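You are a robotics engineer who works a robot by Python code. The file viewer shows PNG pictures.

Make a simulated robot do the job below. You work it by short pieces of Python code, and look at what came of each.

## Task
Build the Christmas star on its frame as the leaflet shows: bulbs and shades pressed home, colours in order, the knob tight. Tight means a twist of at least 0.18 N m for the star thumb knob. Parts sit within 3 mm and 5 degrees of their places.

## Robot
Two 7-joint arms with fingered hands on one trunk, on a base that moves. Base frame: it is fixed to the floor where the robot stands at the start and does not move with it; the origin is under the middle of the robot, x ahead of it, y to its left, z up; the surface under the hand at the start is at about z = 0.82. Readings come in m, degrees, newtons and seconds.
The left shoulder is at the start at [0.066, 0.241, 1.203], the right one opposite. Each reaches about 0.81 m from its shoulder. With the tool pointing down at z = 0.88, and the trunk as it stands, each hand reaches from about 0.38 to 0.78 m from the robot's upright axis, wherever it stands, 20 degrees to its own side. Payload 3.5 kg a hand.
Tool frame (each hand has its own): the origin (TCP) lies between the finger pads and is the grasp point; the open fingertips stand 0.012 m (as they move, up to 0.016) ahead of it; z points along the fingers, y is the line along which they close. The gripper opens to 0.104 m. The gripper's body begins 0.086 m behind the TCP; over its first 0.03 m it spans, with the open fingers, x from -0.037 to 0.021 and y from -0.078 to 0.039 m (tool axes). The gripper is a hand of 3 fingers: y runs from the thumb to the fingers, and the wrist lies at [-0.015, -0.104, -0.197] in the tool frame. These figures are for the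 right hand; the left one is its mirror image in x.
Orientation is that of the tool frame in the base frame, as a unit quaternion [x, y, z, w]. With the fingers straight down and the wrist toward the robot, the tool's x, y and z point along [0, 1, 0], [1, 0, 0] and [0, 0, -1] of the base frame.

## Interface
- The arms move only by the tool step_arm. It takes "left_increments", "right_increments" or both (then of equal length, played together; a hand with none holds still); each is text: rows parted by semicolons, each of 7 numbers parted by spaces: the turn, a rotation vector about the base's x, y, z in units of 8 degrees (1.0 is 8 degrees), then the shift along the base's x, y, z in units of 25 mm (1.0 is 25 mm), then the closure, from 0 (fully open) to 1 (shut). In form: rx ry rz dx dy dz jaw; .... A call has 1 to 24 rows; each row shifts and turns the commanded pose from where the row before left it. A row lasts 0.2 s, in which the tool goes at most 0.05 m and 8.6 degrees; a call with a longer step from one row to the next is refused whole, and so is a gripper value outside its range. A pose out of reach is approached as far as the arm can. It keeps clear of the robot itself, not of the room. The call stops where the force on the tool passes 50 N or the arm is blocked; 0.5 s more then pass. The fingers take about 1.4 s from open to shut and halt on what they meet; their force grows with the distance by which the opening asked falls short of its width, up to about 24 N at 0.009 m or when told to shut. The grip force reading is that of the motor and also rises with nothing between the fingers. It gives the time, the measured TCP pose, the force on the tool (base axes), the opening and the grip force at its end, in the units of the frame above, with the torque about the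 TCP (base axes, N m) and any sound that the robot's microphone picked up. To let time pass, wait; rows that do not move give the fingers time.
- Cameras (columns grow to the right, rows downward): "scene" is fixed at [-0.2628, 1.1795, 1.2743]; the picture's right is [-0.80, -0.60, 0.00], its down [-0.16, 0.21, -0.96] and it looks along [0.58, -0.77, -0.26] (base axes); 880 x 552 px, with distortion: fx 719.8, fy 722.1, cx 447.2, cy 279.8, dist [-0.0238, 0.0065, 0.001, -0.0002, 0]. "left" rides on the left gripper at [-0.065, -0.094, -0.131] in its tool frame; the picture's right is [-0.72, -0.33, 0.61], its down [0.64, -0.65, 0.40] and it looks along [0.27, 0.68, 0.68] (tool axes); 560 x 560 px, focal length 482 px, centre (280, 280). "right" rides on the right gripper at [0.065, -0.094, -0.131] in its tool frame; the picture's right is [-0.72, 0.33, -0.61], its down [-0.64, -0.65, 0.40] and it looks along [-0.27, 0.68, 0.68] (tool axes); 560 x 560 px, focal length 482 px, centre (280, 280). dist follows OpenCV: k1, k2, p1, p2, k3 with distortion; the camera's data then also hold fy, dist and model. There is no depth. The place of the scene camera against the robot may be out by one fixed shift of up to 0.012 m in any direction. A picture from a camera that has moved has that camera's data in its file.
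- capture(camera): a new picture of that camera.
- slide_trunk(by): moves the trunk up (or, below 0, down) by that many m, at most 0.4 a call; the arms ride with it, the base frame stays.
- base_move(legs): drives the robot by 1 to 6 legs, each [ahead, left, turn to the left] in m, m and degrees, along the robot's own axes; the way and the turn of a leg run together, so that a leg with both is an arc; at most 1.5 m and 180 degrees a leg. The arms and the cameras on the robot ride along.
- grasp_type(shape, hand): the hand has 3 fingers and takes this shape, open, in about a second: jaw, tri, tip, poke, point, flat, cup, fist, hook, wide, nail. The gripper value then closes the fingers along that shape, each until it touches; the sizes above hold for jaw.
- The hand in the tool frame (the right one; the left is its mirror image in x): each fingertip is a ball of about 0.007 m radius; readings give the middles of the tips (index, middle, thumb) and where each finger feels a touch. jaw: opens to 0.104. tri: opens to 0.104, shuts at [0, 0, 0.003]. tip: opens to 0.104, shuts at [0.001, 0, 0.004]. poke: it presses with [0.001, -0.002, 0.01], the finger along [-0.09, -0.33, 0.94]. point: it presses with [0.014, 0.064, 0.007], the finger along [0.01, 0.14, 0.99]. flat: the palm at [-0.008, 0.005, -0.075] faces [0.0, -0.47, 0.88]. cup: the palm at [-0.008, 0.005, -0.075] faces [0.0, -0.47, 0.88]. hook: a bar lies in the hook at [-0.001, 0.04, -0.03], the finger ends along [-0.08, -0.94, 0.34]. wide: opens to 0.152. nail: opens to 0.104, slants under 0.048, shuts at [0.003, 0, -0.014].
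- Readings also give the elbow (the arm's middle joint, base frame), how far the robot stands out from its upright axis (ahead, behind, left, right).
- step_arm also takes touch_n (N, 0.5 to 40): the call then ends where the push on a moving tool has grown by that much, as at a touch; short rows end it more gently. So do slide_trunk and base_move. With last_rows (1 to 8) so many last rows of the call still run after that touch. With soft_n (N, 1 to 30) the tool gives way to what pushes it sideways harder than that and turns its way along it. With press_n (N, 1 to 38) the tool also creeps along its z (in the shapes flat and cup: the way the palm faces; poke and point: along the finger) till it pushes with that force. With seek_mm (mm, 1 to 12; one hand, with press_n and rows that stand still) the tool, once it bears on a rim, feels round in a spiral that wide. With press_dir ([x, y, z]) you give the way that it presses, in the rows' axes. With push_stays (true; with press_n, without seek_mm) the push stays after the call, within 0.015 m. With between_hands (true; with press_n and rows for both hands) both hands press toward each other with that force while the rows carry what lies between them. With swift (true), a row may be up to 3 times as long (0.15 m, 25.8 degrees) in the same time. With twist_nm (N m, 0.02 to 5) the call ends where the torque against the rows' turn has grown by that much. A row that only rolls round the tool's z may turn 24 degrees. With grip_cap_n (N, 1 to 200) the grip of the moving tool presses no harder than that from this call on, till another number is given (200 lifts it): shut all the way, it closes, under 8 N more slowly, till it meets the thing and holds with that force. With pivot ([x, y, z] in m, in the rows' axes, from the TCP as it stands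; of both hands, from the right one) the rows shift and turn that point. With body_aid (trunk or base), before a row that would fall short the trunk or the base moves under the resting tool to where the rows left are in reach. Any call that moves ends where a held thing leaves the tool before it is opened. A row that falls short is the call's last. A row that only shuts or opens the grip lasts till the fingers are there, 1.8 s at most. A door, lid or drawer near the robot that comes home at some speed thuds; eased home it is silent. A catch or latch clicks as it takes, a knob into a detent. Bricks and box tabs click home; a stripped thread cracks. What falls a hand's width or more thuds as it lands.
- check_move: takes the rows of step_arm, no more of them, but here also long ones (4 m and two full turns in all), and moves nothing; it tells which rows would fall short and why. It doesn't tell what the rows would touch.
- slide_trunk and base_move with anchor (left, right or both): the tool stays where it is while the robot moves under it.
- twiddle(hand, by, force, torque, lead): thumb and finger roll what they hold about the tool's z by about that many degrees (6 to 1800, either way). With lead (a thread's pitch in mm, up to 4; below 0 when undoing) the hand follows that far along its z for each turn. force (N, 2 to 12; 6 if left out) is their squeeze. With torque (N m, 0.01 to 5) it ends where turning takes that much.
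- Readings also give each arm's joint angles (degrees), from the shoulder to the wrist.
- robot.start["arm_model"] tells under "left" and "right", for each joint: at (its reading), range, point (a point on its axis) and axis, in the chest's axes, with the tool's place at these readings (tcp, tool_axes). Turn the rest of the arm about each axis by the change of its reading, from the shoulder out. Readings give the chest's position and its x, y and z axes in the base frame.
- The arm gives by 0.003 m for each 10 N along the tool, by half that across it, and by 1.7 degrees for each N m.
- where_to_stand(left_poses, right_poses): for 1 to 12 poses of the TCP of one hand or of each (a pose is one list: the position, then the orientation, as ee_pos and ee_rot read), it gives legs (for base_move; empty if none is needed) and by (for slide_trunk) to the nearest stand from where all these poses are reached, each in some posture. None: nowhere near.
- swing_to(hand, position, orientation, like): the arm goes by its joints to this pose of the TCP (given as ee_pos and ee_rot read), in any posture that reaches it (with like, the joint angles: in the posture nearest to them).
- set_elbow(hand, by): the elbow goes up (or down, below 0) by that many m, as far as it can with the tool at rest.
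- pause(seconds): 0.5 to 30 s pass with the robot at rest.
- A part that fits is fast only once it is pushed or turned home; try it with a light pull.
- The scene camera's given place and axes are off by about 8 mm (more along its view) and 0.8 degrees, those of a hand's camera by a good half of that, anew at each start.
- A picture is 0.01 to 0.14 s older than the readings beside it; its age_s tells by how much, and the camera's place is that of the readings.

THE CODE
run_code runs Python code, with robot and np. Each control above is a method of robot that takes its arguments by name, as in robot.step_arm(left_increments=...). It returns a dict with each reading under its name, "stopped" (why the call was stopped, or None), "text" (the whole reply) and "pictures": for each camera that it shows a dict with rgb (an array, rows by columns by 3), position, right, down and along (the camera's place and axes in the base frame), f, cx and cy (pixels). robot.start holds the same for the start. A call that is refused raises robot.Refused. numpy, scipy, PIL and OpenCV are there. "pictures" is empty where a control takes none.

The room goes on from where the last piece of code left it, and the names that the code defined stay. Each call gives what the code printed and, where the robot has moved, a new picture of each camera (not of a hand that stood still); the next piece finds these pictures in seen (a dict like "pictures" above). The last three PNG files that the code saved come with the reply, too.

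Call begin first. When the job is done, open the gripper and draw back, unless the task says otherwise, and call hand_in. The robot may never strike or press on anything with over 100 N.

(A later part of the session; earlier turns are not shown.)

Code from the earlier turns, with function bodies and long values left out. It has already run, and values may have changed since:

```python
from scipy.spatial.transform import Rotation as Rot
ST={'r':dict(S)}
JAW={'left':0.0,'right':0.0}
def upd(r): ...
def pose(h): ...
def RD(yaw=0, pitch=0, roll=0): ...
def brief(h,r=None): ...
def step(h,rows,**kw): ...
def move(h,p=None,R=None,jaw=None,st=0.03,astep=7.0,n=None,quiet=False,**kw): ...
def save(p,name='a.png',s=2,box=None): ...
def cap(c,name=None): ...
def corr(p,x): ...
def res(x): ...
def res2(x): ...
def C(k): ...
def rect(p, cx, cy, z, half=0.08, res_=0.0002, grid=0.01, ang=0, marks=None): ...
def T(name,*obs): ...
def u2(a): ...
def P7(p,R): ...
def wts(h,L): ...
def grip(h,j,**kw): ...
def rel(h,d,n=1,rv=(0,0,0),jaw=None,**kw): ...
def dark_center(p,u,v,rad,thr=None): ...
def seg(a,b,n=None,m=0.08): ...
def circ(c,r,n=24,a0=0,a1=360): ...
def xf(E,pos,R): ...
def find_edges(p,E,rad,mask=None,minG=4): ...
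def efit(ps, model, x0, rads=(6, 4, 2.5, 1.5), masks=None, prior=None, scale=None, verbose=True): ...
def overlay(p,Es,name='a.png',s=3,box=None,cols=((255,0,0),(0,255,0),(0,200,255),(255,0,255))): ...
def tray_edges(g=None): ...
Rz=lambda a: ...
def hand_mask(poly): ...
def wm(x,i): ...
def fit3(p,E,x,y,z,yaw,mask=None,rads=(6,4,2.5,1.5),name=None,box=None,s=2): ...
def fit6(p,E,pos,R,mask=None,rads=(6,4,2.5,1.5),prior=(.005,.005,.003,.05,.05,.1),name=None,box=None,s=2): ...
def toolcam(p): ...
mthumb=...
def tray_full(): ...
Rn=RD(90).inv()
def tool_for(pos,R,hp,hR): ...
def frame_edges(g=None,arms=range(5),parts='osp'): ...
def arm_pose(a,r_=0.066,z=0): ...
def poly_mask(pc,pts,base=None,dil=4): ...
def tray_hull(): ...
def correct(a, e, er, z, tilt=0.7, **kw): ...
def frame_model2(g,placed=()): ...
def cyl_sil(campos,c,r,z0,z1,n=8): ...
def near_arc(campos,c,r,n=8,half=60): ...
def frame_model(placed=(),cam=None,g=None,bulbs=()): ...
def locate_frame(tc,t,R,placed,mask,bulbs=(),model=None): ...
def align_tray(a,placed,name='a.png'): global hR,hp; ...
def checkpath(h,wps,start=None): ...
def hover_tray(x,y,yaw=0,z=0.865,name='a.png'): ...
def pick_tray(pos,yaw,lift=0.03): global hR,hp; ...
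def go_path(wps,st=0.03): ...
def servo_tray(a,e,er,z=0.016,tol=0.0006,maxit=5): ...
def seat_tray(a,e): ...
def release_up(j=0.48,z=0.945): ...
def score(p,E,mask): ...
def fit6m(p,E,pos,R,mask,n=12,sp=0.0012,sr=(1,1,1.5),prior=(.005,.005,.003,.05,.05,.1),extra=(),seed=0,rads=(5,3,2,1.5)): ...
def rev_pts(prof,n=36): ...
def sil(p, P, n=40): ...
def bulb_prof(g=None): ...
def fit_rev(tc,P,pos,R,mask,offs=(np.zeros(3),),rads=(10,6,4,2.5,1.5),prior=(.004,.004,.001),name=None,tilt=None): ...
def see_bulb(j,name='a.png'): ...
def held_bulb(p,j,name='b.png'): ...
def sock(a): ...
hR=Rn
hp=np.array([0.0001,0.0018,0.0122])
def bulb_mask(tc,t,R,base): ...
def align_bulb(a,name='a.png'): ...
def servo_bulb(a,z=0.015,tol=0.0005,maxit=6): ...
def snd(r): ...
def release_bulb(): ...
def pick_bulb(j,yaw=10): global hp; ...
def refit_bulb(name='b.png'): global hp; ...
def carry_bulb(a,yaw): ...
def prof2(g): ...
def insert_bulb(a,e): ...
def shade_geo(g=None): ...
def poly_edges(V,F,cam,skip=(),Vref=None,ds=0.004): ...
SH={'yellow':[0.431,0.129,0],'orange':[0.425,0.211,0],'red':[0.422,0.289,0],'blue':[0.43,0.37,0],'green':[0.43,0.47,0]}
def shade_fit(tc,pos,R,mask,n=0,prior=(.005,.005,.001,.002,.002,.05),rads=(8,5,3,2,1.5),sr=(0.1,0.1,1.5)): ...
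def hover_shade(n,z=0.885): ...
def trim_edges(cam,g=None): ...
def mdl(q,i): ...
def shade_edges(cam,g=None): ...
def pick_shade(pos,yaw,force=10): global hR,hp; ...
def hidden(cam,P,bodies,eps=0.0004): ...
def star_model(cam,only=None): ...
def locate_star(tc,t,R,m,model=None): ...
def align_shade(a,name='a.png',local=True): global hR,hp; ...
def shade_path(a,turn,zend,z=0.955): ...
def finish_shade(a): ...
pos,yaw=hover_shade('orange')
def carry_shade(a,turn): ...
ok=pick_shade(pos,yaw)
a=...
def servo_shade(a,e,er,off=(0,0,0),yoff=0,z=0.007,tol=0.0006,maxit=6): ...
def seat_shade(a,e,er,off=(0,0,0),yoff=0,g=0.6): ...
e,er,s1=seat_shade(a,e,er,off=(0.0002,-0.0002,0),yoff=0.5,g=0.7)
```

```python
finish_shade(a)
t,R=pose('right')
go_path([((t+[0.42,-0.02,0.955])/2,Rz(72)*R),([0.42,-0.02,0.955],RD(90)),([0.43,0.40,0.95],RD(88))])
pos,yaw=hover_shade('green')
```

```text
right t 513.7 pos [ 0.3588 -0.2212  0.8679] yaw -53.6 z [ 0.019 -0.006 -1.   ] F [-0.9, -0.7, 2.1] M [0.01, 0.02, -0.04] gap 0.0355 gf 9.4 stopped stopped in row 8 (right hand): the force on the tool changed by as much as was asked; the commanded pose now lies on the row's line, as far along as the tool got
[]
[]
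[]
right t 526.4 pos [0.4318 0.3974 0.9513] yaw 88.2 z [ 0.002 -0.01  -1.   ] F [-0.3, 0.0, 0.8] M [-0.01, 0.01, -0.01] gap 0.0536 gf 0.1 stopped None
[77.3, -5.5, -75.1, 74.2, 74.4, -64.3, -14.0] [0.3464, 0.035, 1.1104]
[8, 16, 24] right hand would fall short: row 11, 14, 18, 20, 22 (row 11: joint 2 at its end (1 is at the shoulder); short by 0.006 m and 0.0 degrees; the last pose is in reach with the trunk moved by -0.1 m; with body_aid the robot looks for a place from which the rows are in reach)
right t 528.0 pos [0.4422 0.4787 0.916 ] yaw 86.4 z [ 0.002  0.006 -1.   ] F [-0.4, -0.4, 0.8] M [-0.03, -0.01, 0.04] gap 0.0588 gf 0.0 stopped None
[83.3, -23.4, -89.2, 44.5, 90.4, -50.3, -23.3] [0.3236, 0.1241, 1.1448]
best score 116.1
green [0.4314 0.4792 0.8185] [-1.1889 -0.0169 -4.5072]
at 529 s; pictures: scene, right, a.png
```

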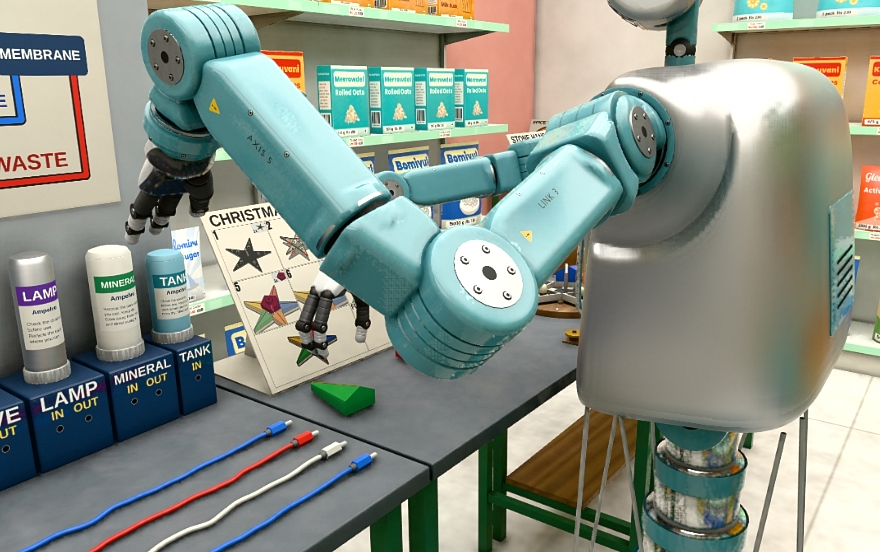

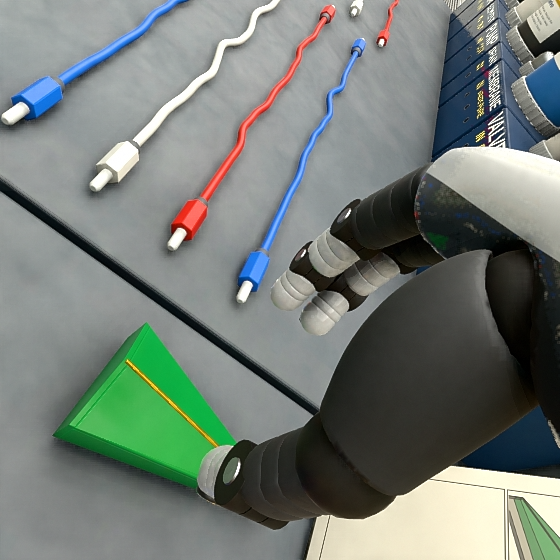

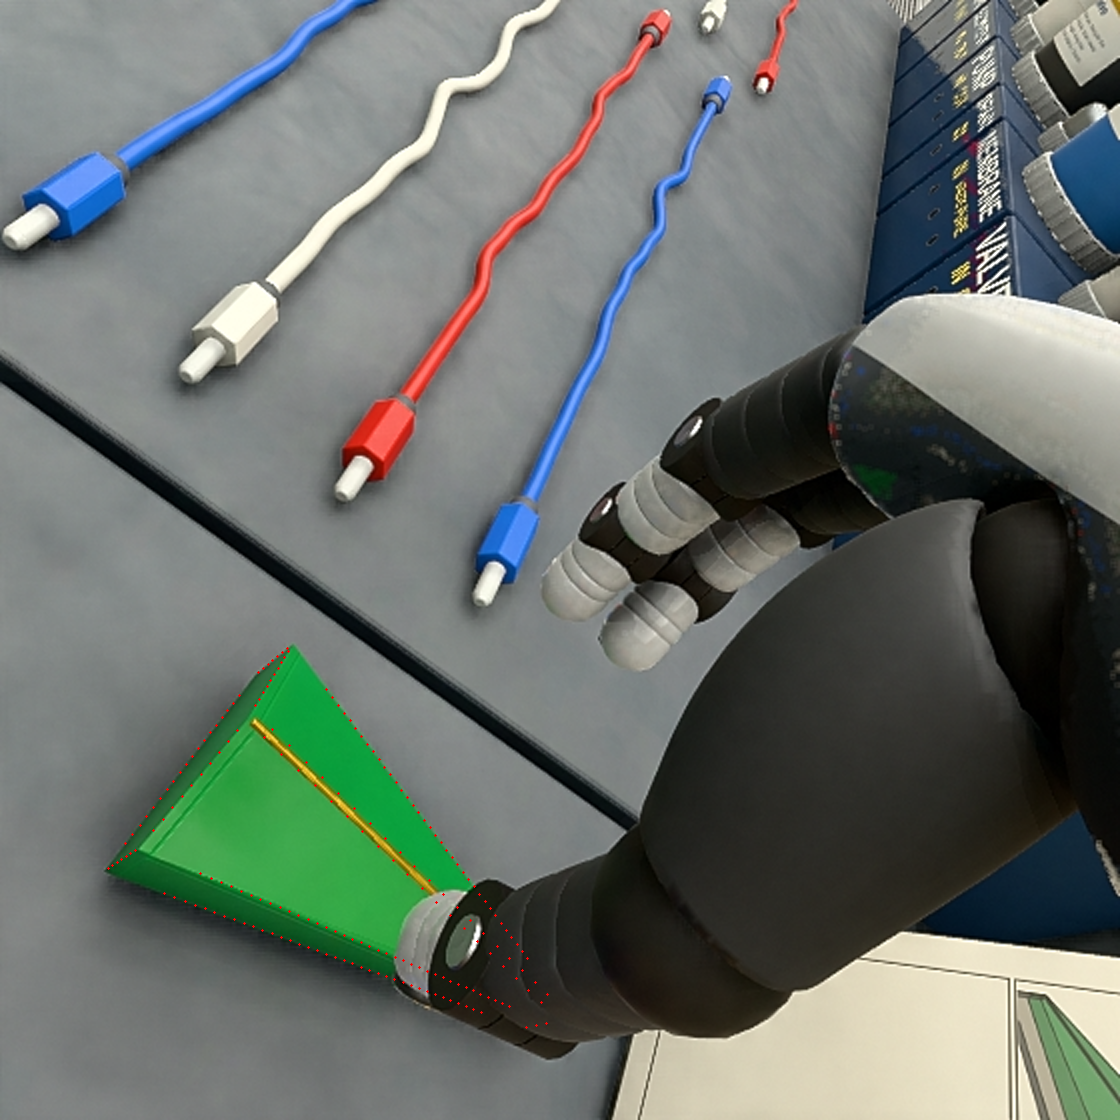

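```python
move('right',[0.43,0.39,0.96],RD(88))
move('right',[0.43,0.39,0.95],RD(88))
r=upd(robot.base_move(legs=[[0,0.08,0]])); print(r['stopped'],r['robot x, y, heading']); brief('right')
SH['green']=[0.4312,0.4795,-4.0]
pos,yaw=hover_shade('green')
```

```text
right t 529.8 pos [0.4284 0.3934 0.9613] yaw 87.9 z [ 0.008 -0.002 -1.   ] F [0.0, -0.1, 0.7] M [0.01, -0.01, 0.0] gap 0.0588 gf 0.1 stopped None
right t 530.3 pos [0.4296 0.3885 0.9485] yaw 88.4 z [-0.01  0.   -1.  ] F [-0.4, -0.4, 0.6] M [0.02, -0.01, 0.03] gap 0.0588 gf 0.1 stopped None
None [0.0017, 0.2987, 0.5]
right t 531.7 pos [0.428  0.4711 0.9479] yaw 88.5 z [-0.008 -0.002 -1.   ] F [-0.4, 0.0, -0.5] M [0.03, 0.04, -0.02] gap 0.0588 gf 0.0 stopped None
[8, 16, 24] every row is in reach
right t 533.1 pos [0.4424 0.4813 0.8837] yaw 86.4 z [ 0.006 -0.004 -1.   ] F [-0.6, -0.1, -0.3] M [0.0, 0.03, -0.01] gap 0.0588 gf 0.1 stopped None
[80.0, -5.5, -91.0, 67.8, 83.1, -48.3, -15.8] [0.3494, 0.1158, 1.1164]
best score 103.5
green [0.43   0.4799 0.8192] [-1.2456  0.1684 -4.5501]
at 534 s; pictures: scene, right, left, a.png
```

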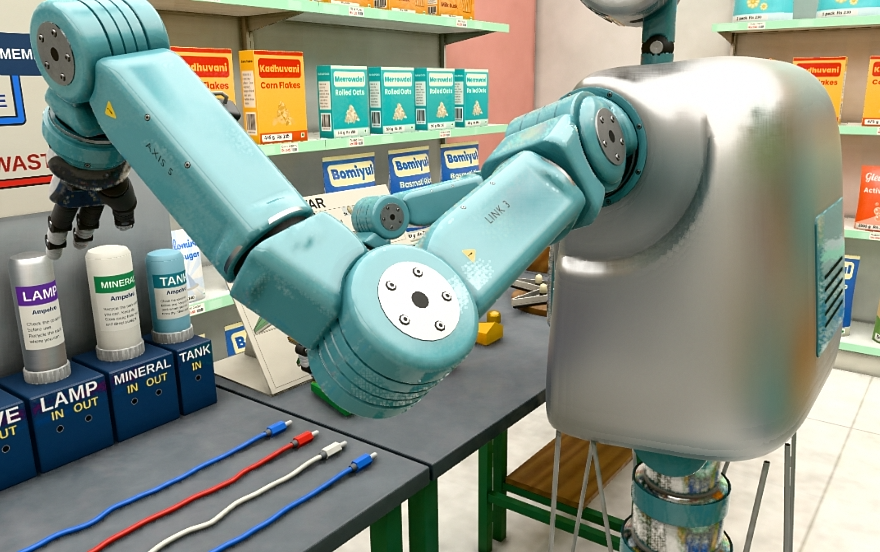

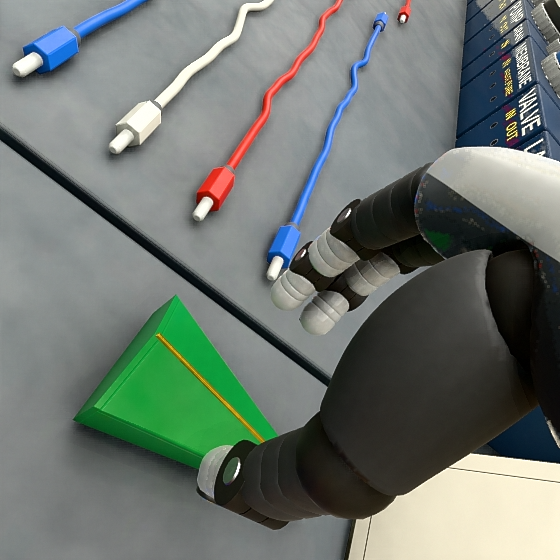

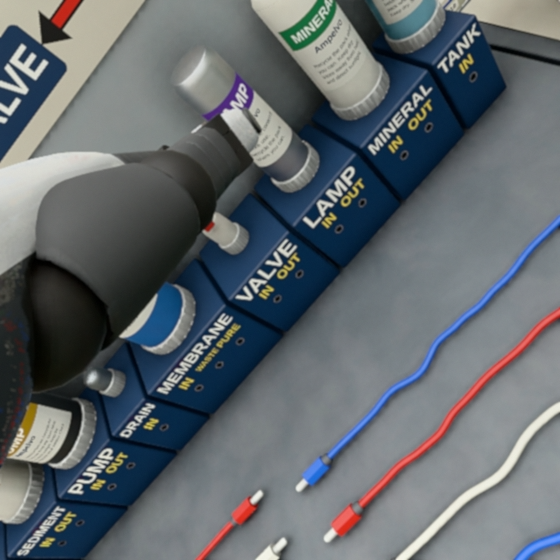

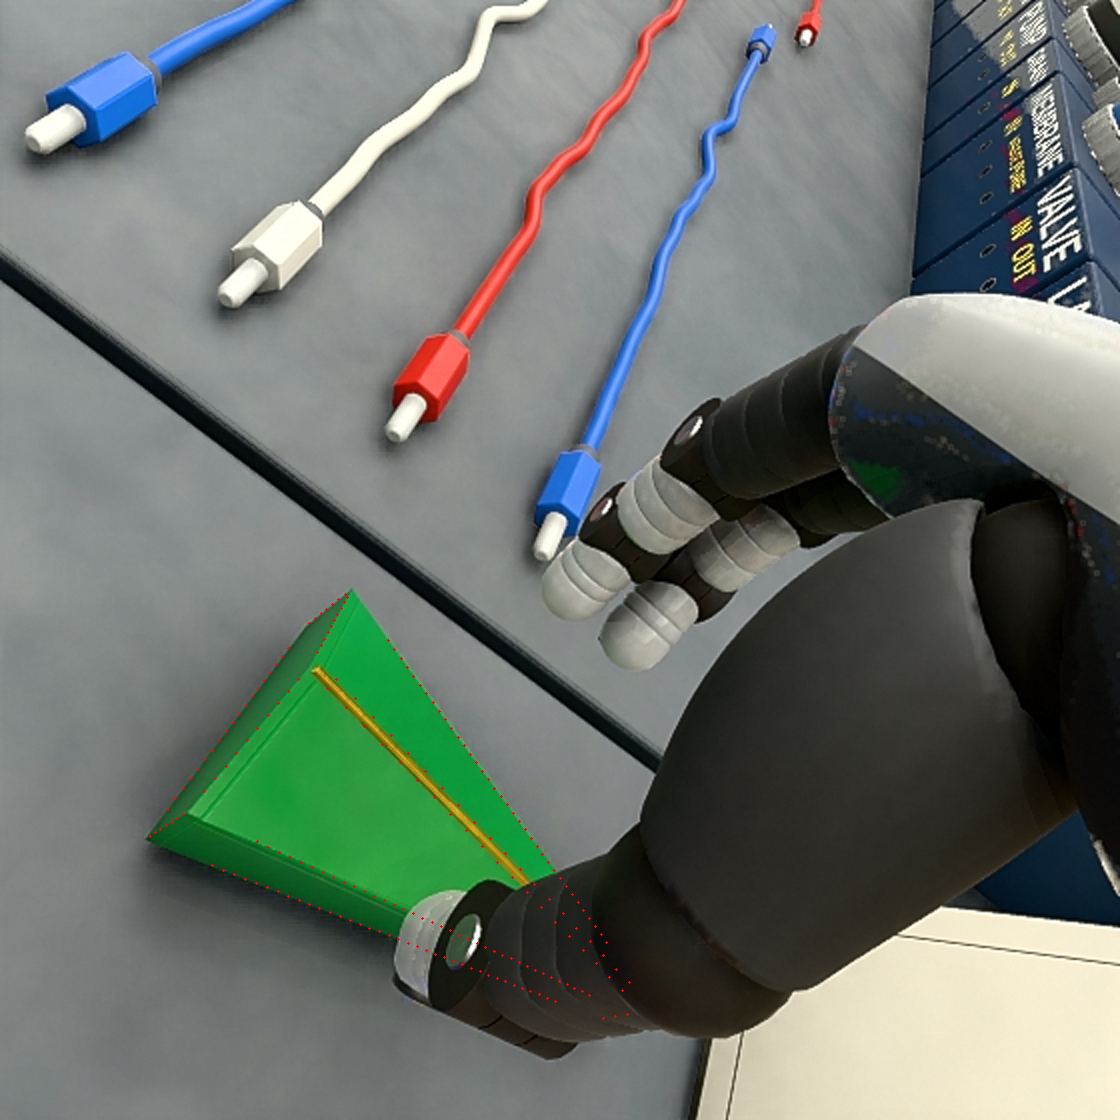

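```python
ok=pick_shade(pos,yaw)
if ok:
    t,R=pose('right'); go_path([([t[0]-0.01,t[1]-0.02,0.955],R),([0.42,0.25,0.955],RD(90))])
    r=upd(robot.base_move(legs=[[0,-0.28,0]])); print(r['stopped'],r['robot x, y, heading']); brief('right')
    a=144; wp=shade_path(a,144,0.032); c=checkpath('right',wp); print(c)
    if 'every row' in c:
        go_path(wp); e,er=align_shade(a)
```

```text
right t 536.7 pos [0.4411 0.4801 0.8375] yaw 85.4 z [-0.002  0.004 -1.   ] F [0.3, 0.7, -0.1] M [0.01, -0.01, 0.01] gap 0.0588 gf 0.0 stopped None
right t 540.7 pos [0.4398 0.4792 0.8793] yaw 85.4 z [-0.002  0.004 -1.   ] F [-0.6, -0.6, -0.3] M [-0.02, 0.05, 0.01] gap 0.0331 gf 9.7 stopped None
[[0.0069, 0.0183, 0.0043], [-0.01, 0.0165, 0.0043], [0.0013, -0.023, 0.0027]]
best score 90.1
in hand [ 0.0102 -0.002   0.0184] [-0.2341 -0.9558  0.9562]
right t 543.6 pos [0.42   0.2527 0.9513] yaw 90.0 z [-0.002 -0.006 -1.   ] F [0.2, -0.1, -0.4] M [0.02, -0.03, 0.0] gap 0.0343 gf 9.7 stopped None
[84.8, 38.4, -85.3, 109.0, 93.8, -56.0, -23.8] [0.3146, -0.1018, 1.1508]
None [0.0, 0.0176, -0.1]
right t 545.8 pos [ 0.4198 -0.0363  0.9508] yaw 89.5 z [-0.004 -0.008 -1.   ] F [-0.7, 0.0, -0.7] M [-0.01, 0.04, -0.03] gap 0.0343 gf 9.9 stopped None
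[8, 16, 24] every row is in reach
right t 551.9 pos [ 0.3536 -0.1322  0.9028] yaw -126.8 z [ 0.011 -0.016 -1.   ] F [-0.1, -0.3, -0.1] M [0.02, -0.04, 0.03] gap 0.0348 gf 10.0 stopped None
[99.5, 17.0, -113.4, 103.7, 105.8, -99.8, -148.4] [0.3595, -0.2906, 1.2073]
best score 80.4
star score 186 frame [ 0.4182 -0.1742  0.8419] tray [0.03 0.07 0.  ] -0.69
  shade off (radial, side, up) mm [-0.14  0.72 33.46] deg [-0.68  2.13 -0.12]
at 552 s; pictures: scene, right, left, b.png, a.png
```

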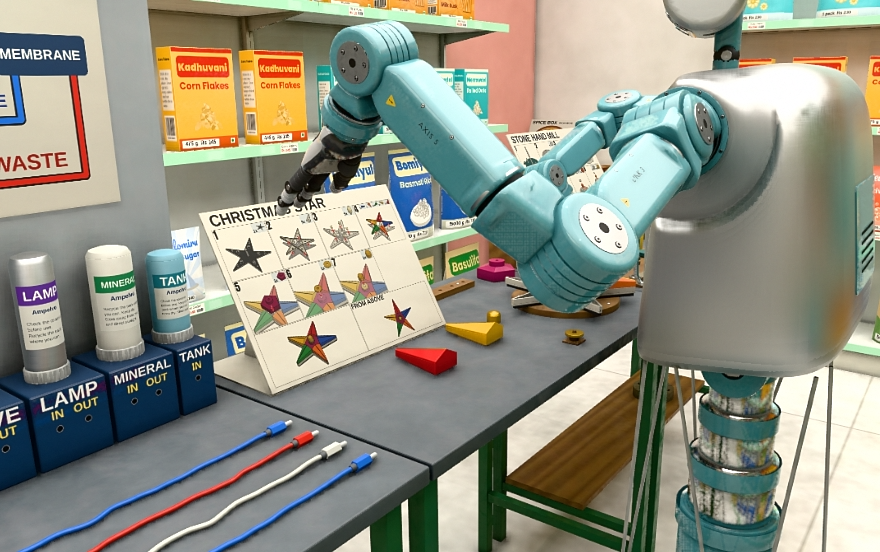

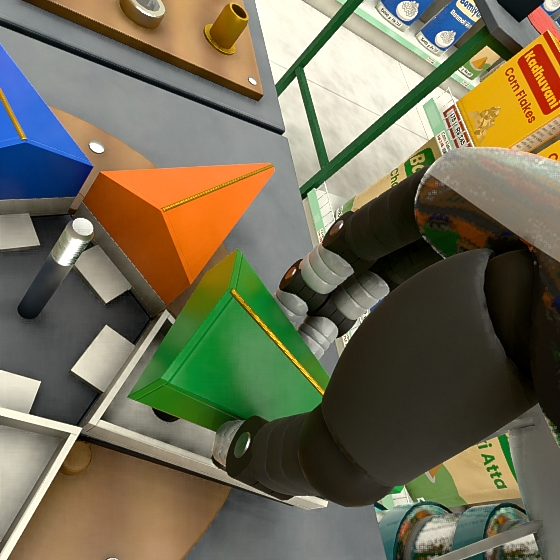

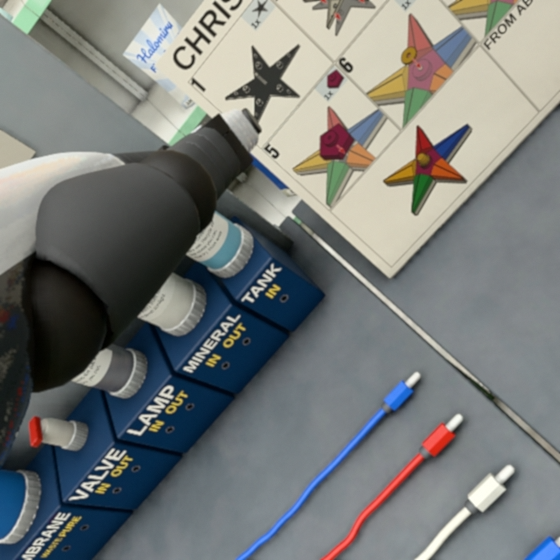

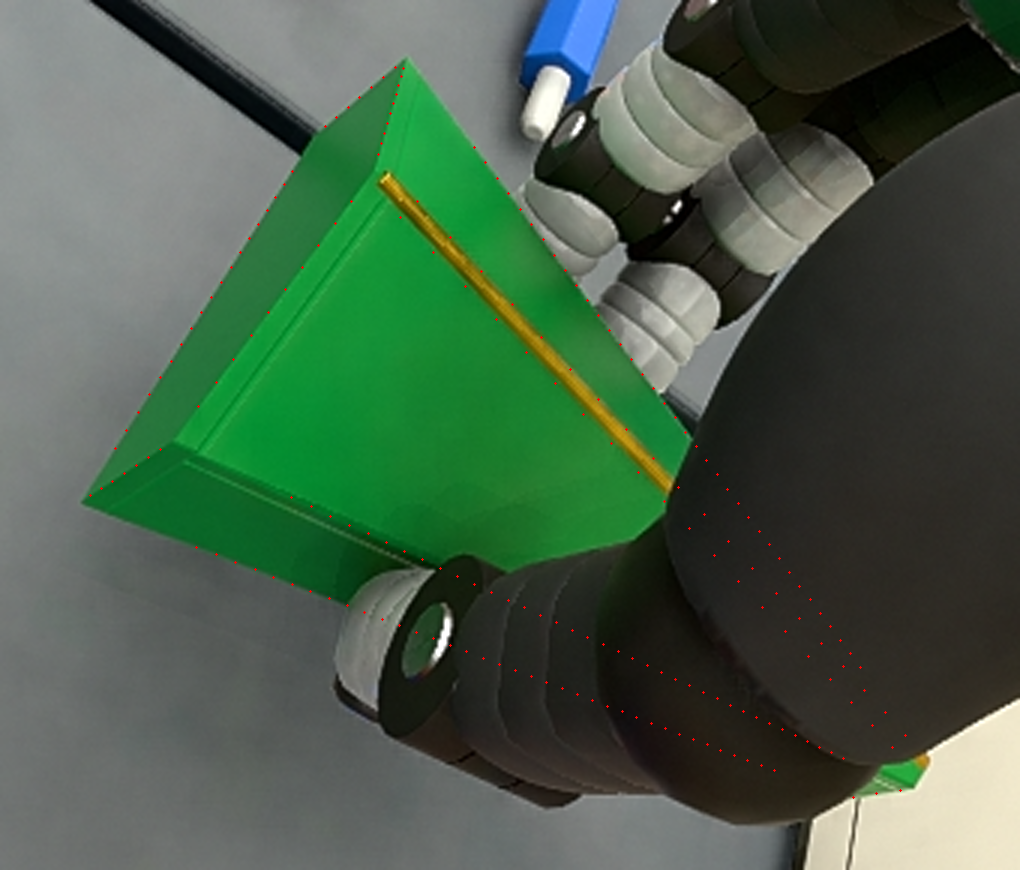

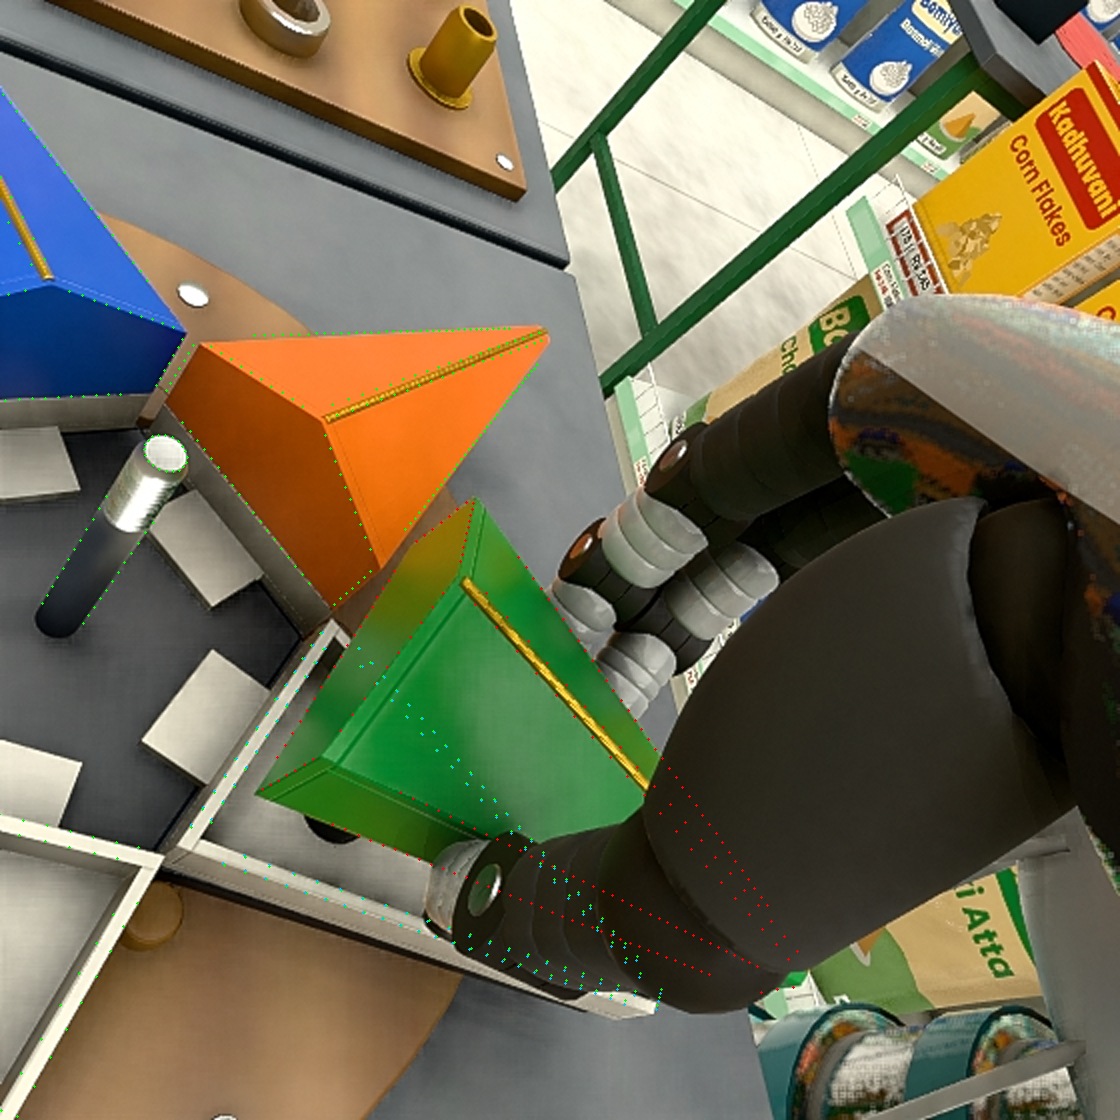

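```python
e,er=servo_shade(a,e,er,yoff=-0.2,tol=0.0008,maxit=3)
if np.hypot(*e[:2])<0.002 and e[2]<0.012: e,er,s1=seat_shade(a,e,er,yoff=-0.2)
```

```text
best score 74.0
star score 160 frame [ 0.4192 -0.1738  0.8412] tray [-0.19  0.38  0.  ] -0.46
  shade off (radial, side, up) mm [-1.26 -0.9   8.26] deg [-0.26 -0.06 -1.37]
best score 77.1
star score 164 frame [ 0.418  -0.1742  0.8403] tray [ 0.02 -0.09  0.  ] -0.39
  shade off (radial, side, up) mm [-2.26 -1.46  7.37] deg [-0.44 -0.59 -0.39]
best score 76.3
star score 165 frame [ 0.4191 -0.1735  0.8404] tray [0.3  0.37 0.  ] -0.85
  shade off (radial, side, up) mm [0.74 1.99 5.66] deg [-1.13  0.38  0.67]
at 557 s; pictures: scene, right, a.png
```

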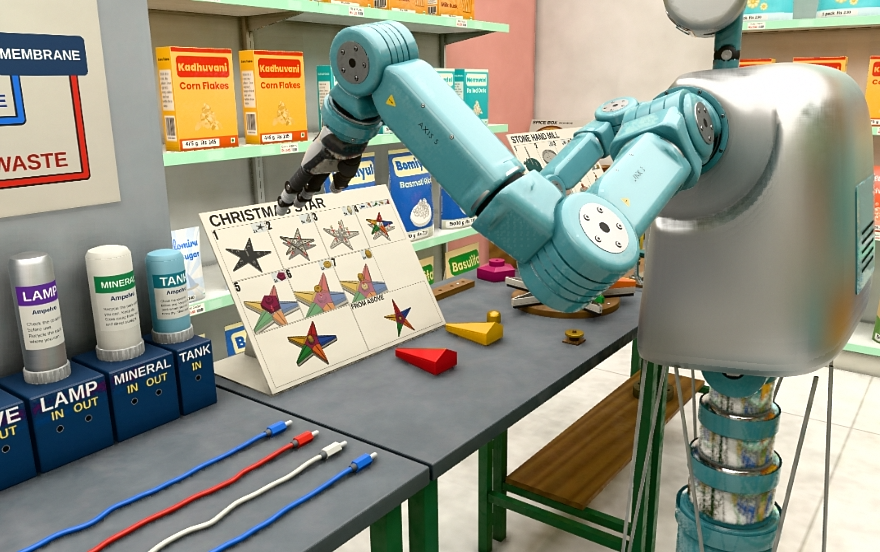

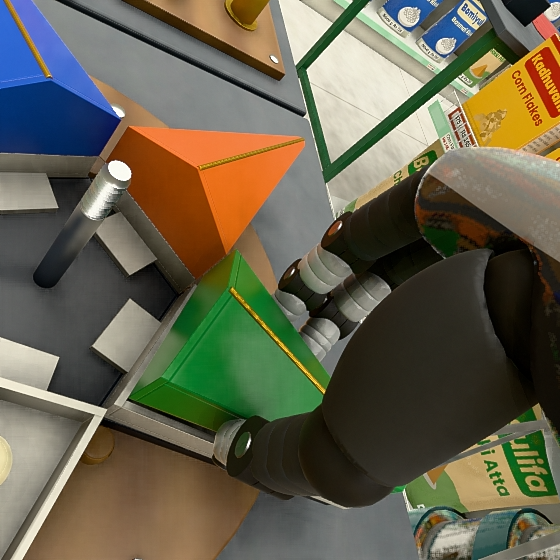

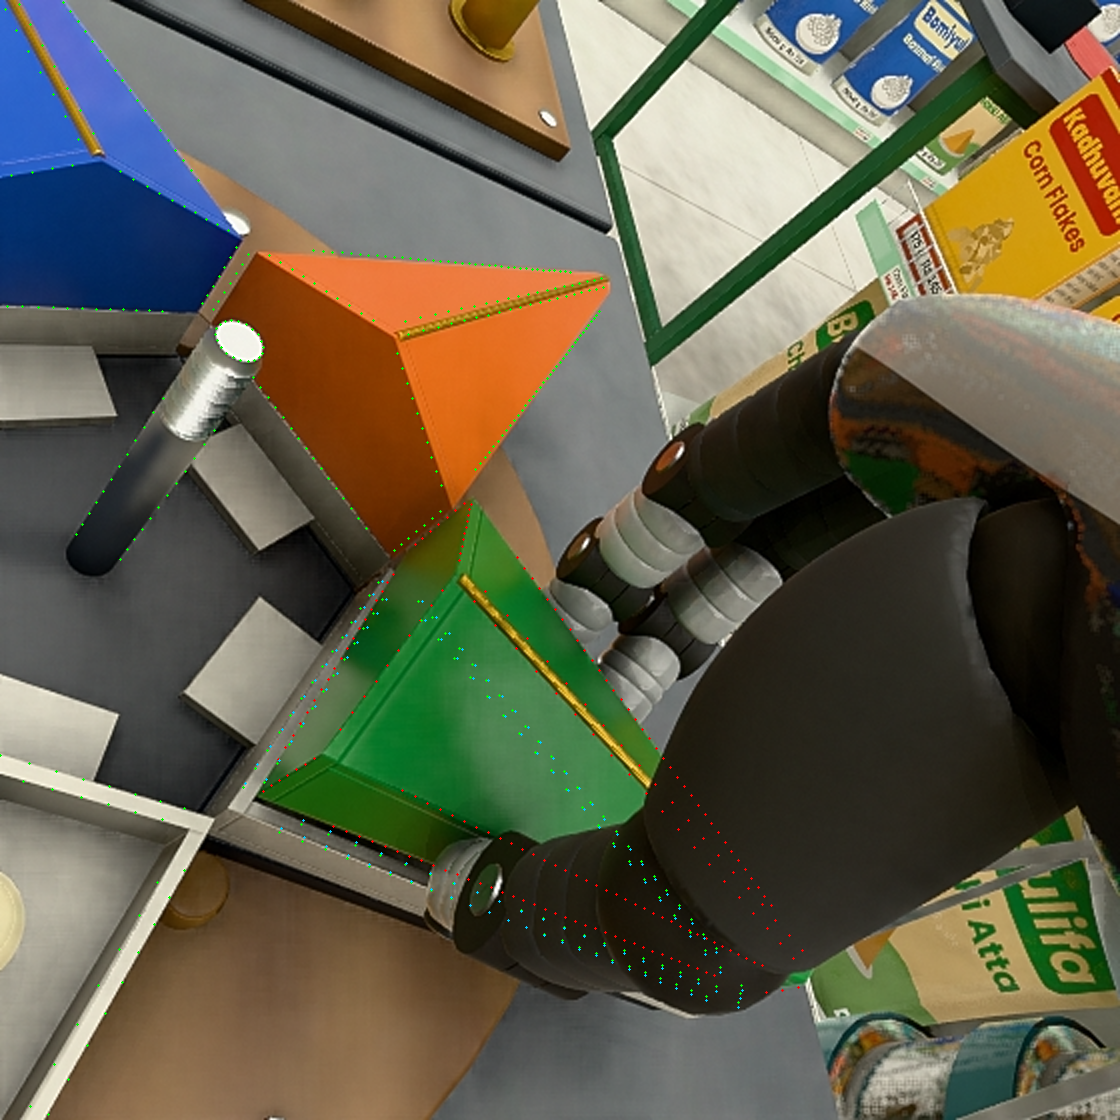

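```python
print(hp,(Rn.inv()*hR).as_rotvec(degrees=True),ST['r']['right_mean force'])
tc=toolcam(cap('right'))
hp,hR,E=shade_fit(tc,np.array([0.0102,-0.002,0.0184]),Rn*Rot.from_rotvec([-0.23,-0.96,0.96],degrees=True),mthumb,n=25,prior=(.003,.003,.002,.03,.03,.05),rads=(4,2.5,1.5),sr=(.7,.7,1))
print(hp,(Rn.inv()*hR).as_rotvec(degrees=True))
overlay(tc,[xf(E,hp,hR)],'b.png',3.3,(100,230,440,520))
e,er=align_shade(a)
```

```text
[ 0.0106 -0.003   0.0171] [-2.0463  0.1307  1.3118] [-0.24, 0.17, -0.07]
best score 82.7
[ 0.0103 -0.0018  0.0184] [-1.7518  0.278   1.5146]
best score 78.8
star score 165 frame [ 0.4192 -0.1736  0.8403] tray [0.29 0.38 0.  ] -0.93
  shade off (radial, side, up) mm [0.84 2.01 5.6 ] deg [-1.16  0.43  0.8 ]
at 558 s; pictures: scene, b.png, a.png
```

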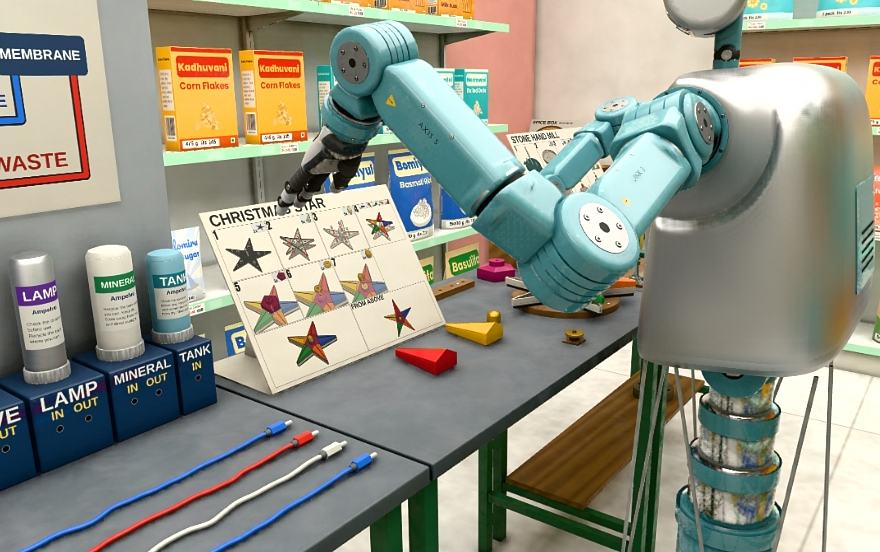

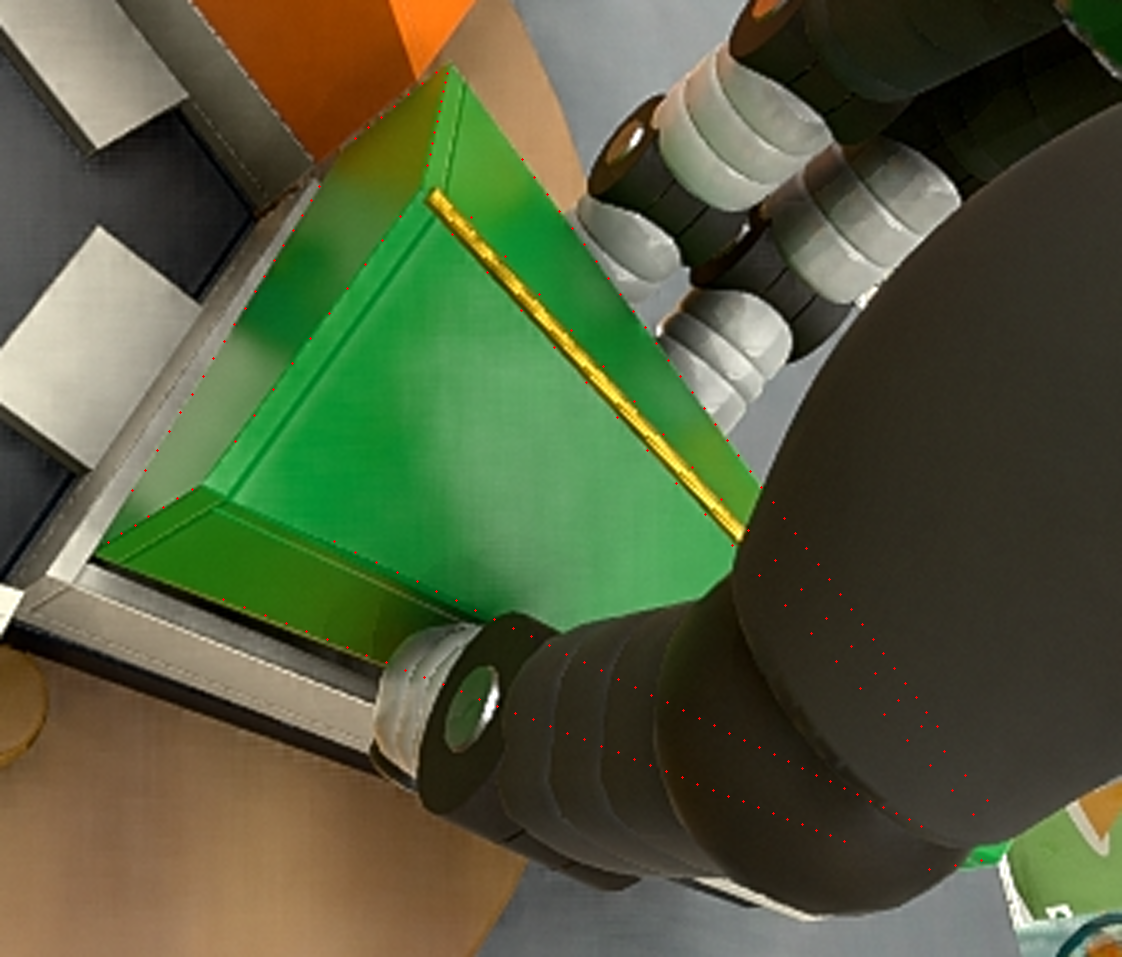

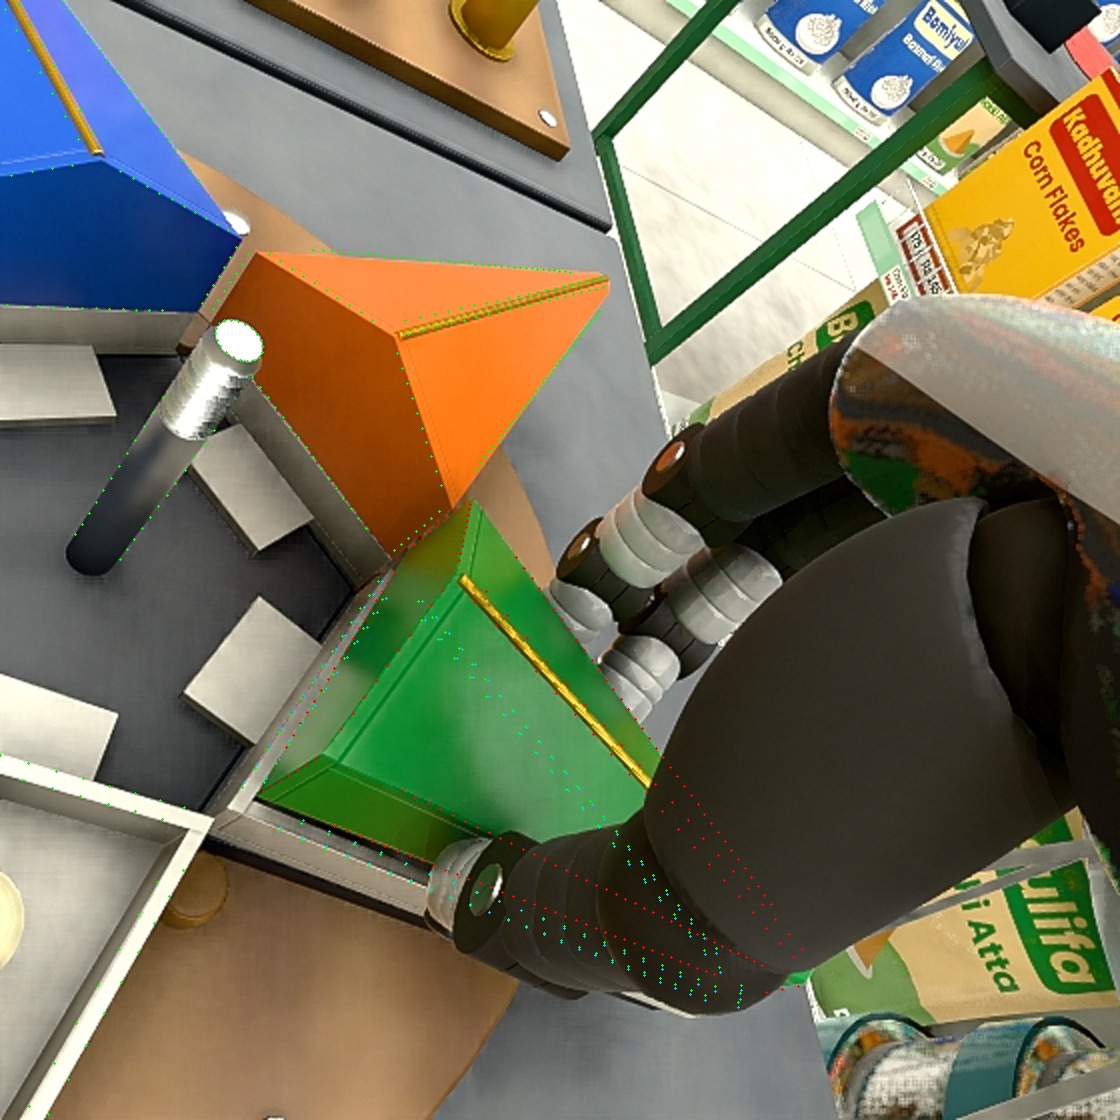

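```python
r=correct(a,(e-[0.0002,0.0002,0])*[0.7,0.7,1],(er-[0,0,-0.4])*0.7,0.006,tilt=0.8)
e,er=align_shade(a); print(hp)
if np.hypot(*e[:2])<0.0016: e,er,s1=seat_shade(a,e,er,off=(0.0001,0.0001,0),yoff=-0.4,g=0.5)
```

```text
best score 80.6
star score 164 frame [ 0.4197 -0.1741  0.841 ] tray [0.12 0.48 0.  ] -0.38
  shade off (radial, side, up) mm [1.08 1.21 5.21] deg [-0.42  0.23 -0.  ]
[ 0.0105 -0.0028  0.0174]
at 559 s; pictures: scene, a.png
```

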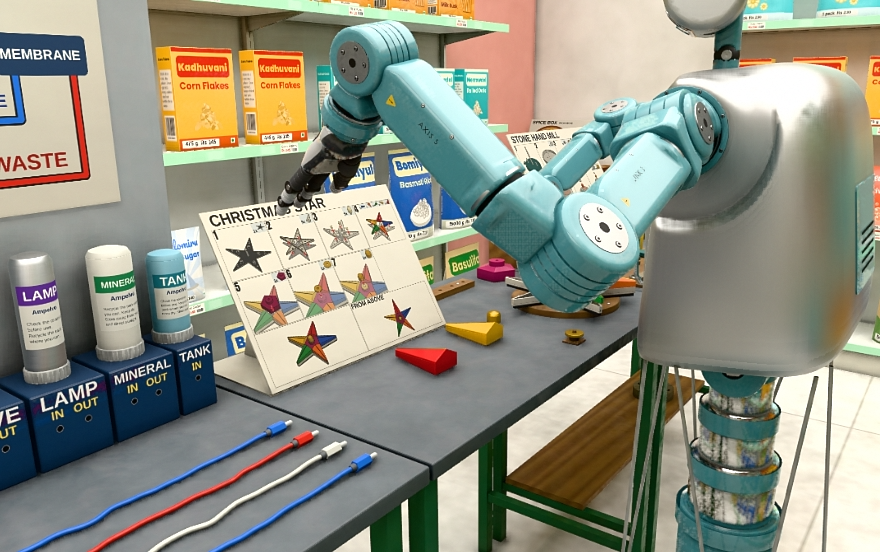

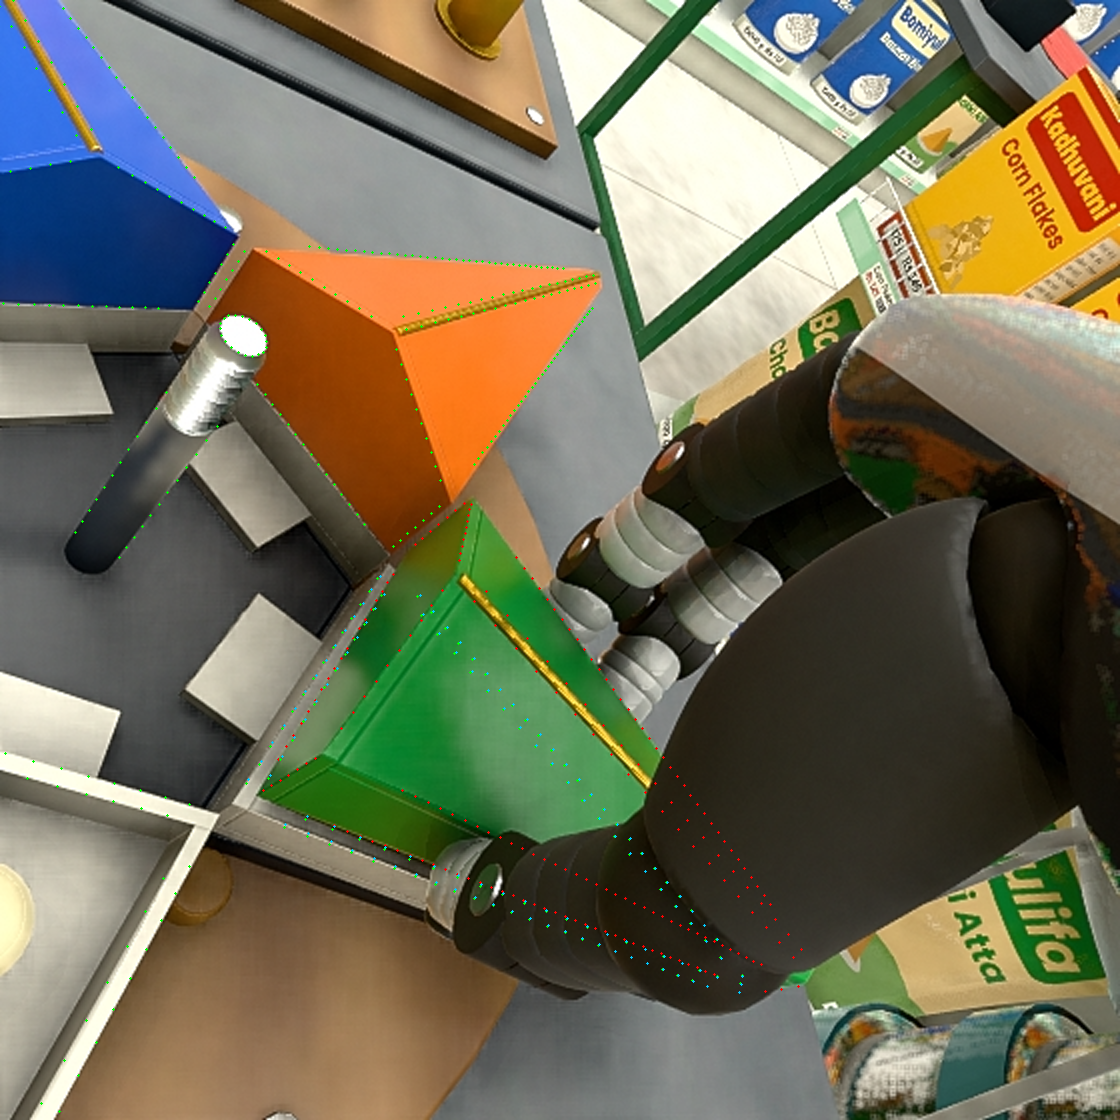

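```python
e,er,s1=seat_shade(a,e,er,off=(0.0001,0.0002,0),yoff=-0.4,g=0.85)
```

```text
right t 561.6 pos [ 0.3565 -0.1313  0.8687] yaw -127.2 z [-0.023 -0.026 -0.999] F [0.4, 1.7, 2.0] M [0.06, -0.01, 0.01] gap 0.0339 gf 10.3 stopped stopped in row 11 (right hand): the force on the tool changed by as much as was asked; the commanded pose now lies on the row's line, as far along as the tool got
['heard: snap']
best score 82.6
star score 157 frame [ 0.42   -0.1745  0.8409] tray [0. 0. 0.] 0.0
  shade off (radial, side, up) mm [ 0.2   0.1  -0.62] deg [ 1.53  0.37 -0.36]
[-0.32, -0.06, 1.56]
at 562 s; pictures: scene, right, a.png, b.png
```

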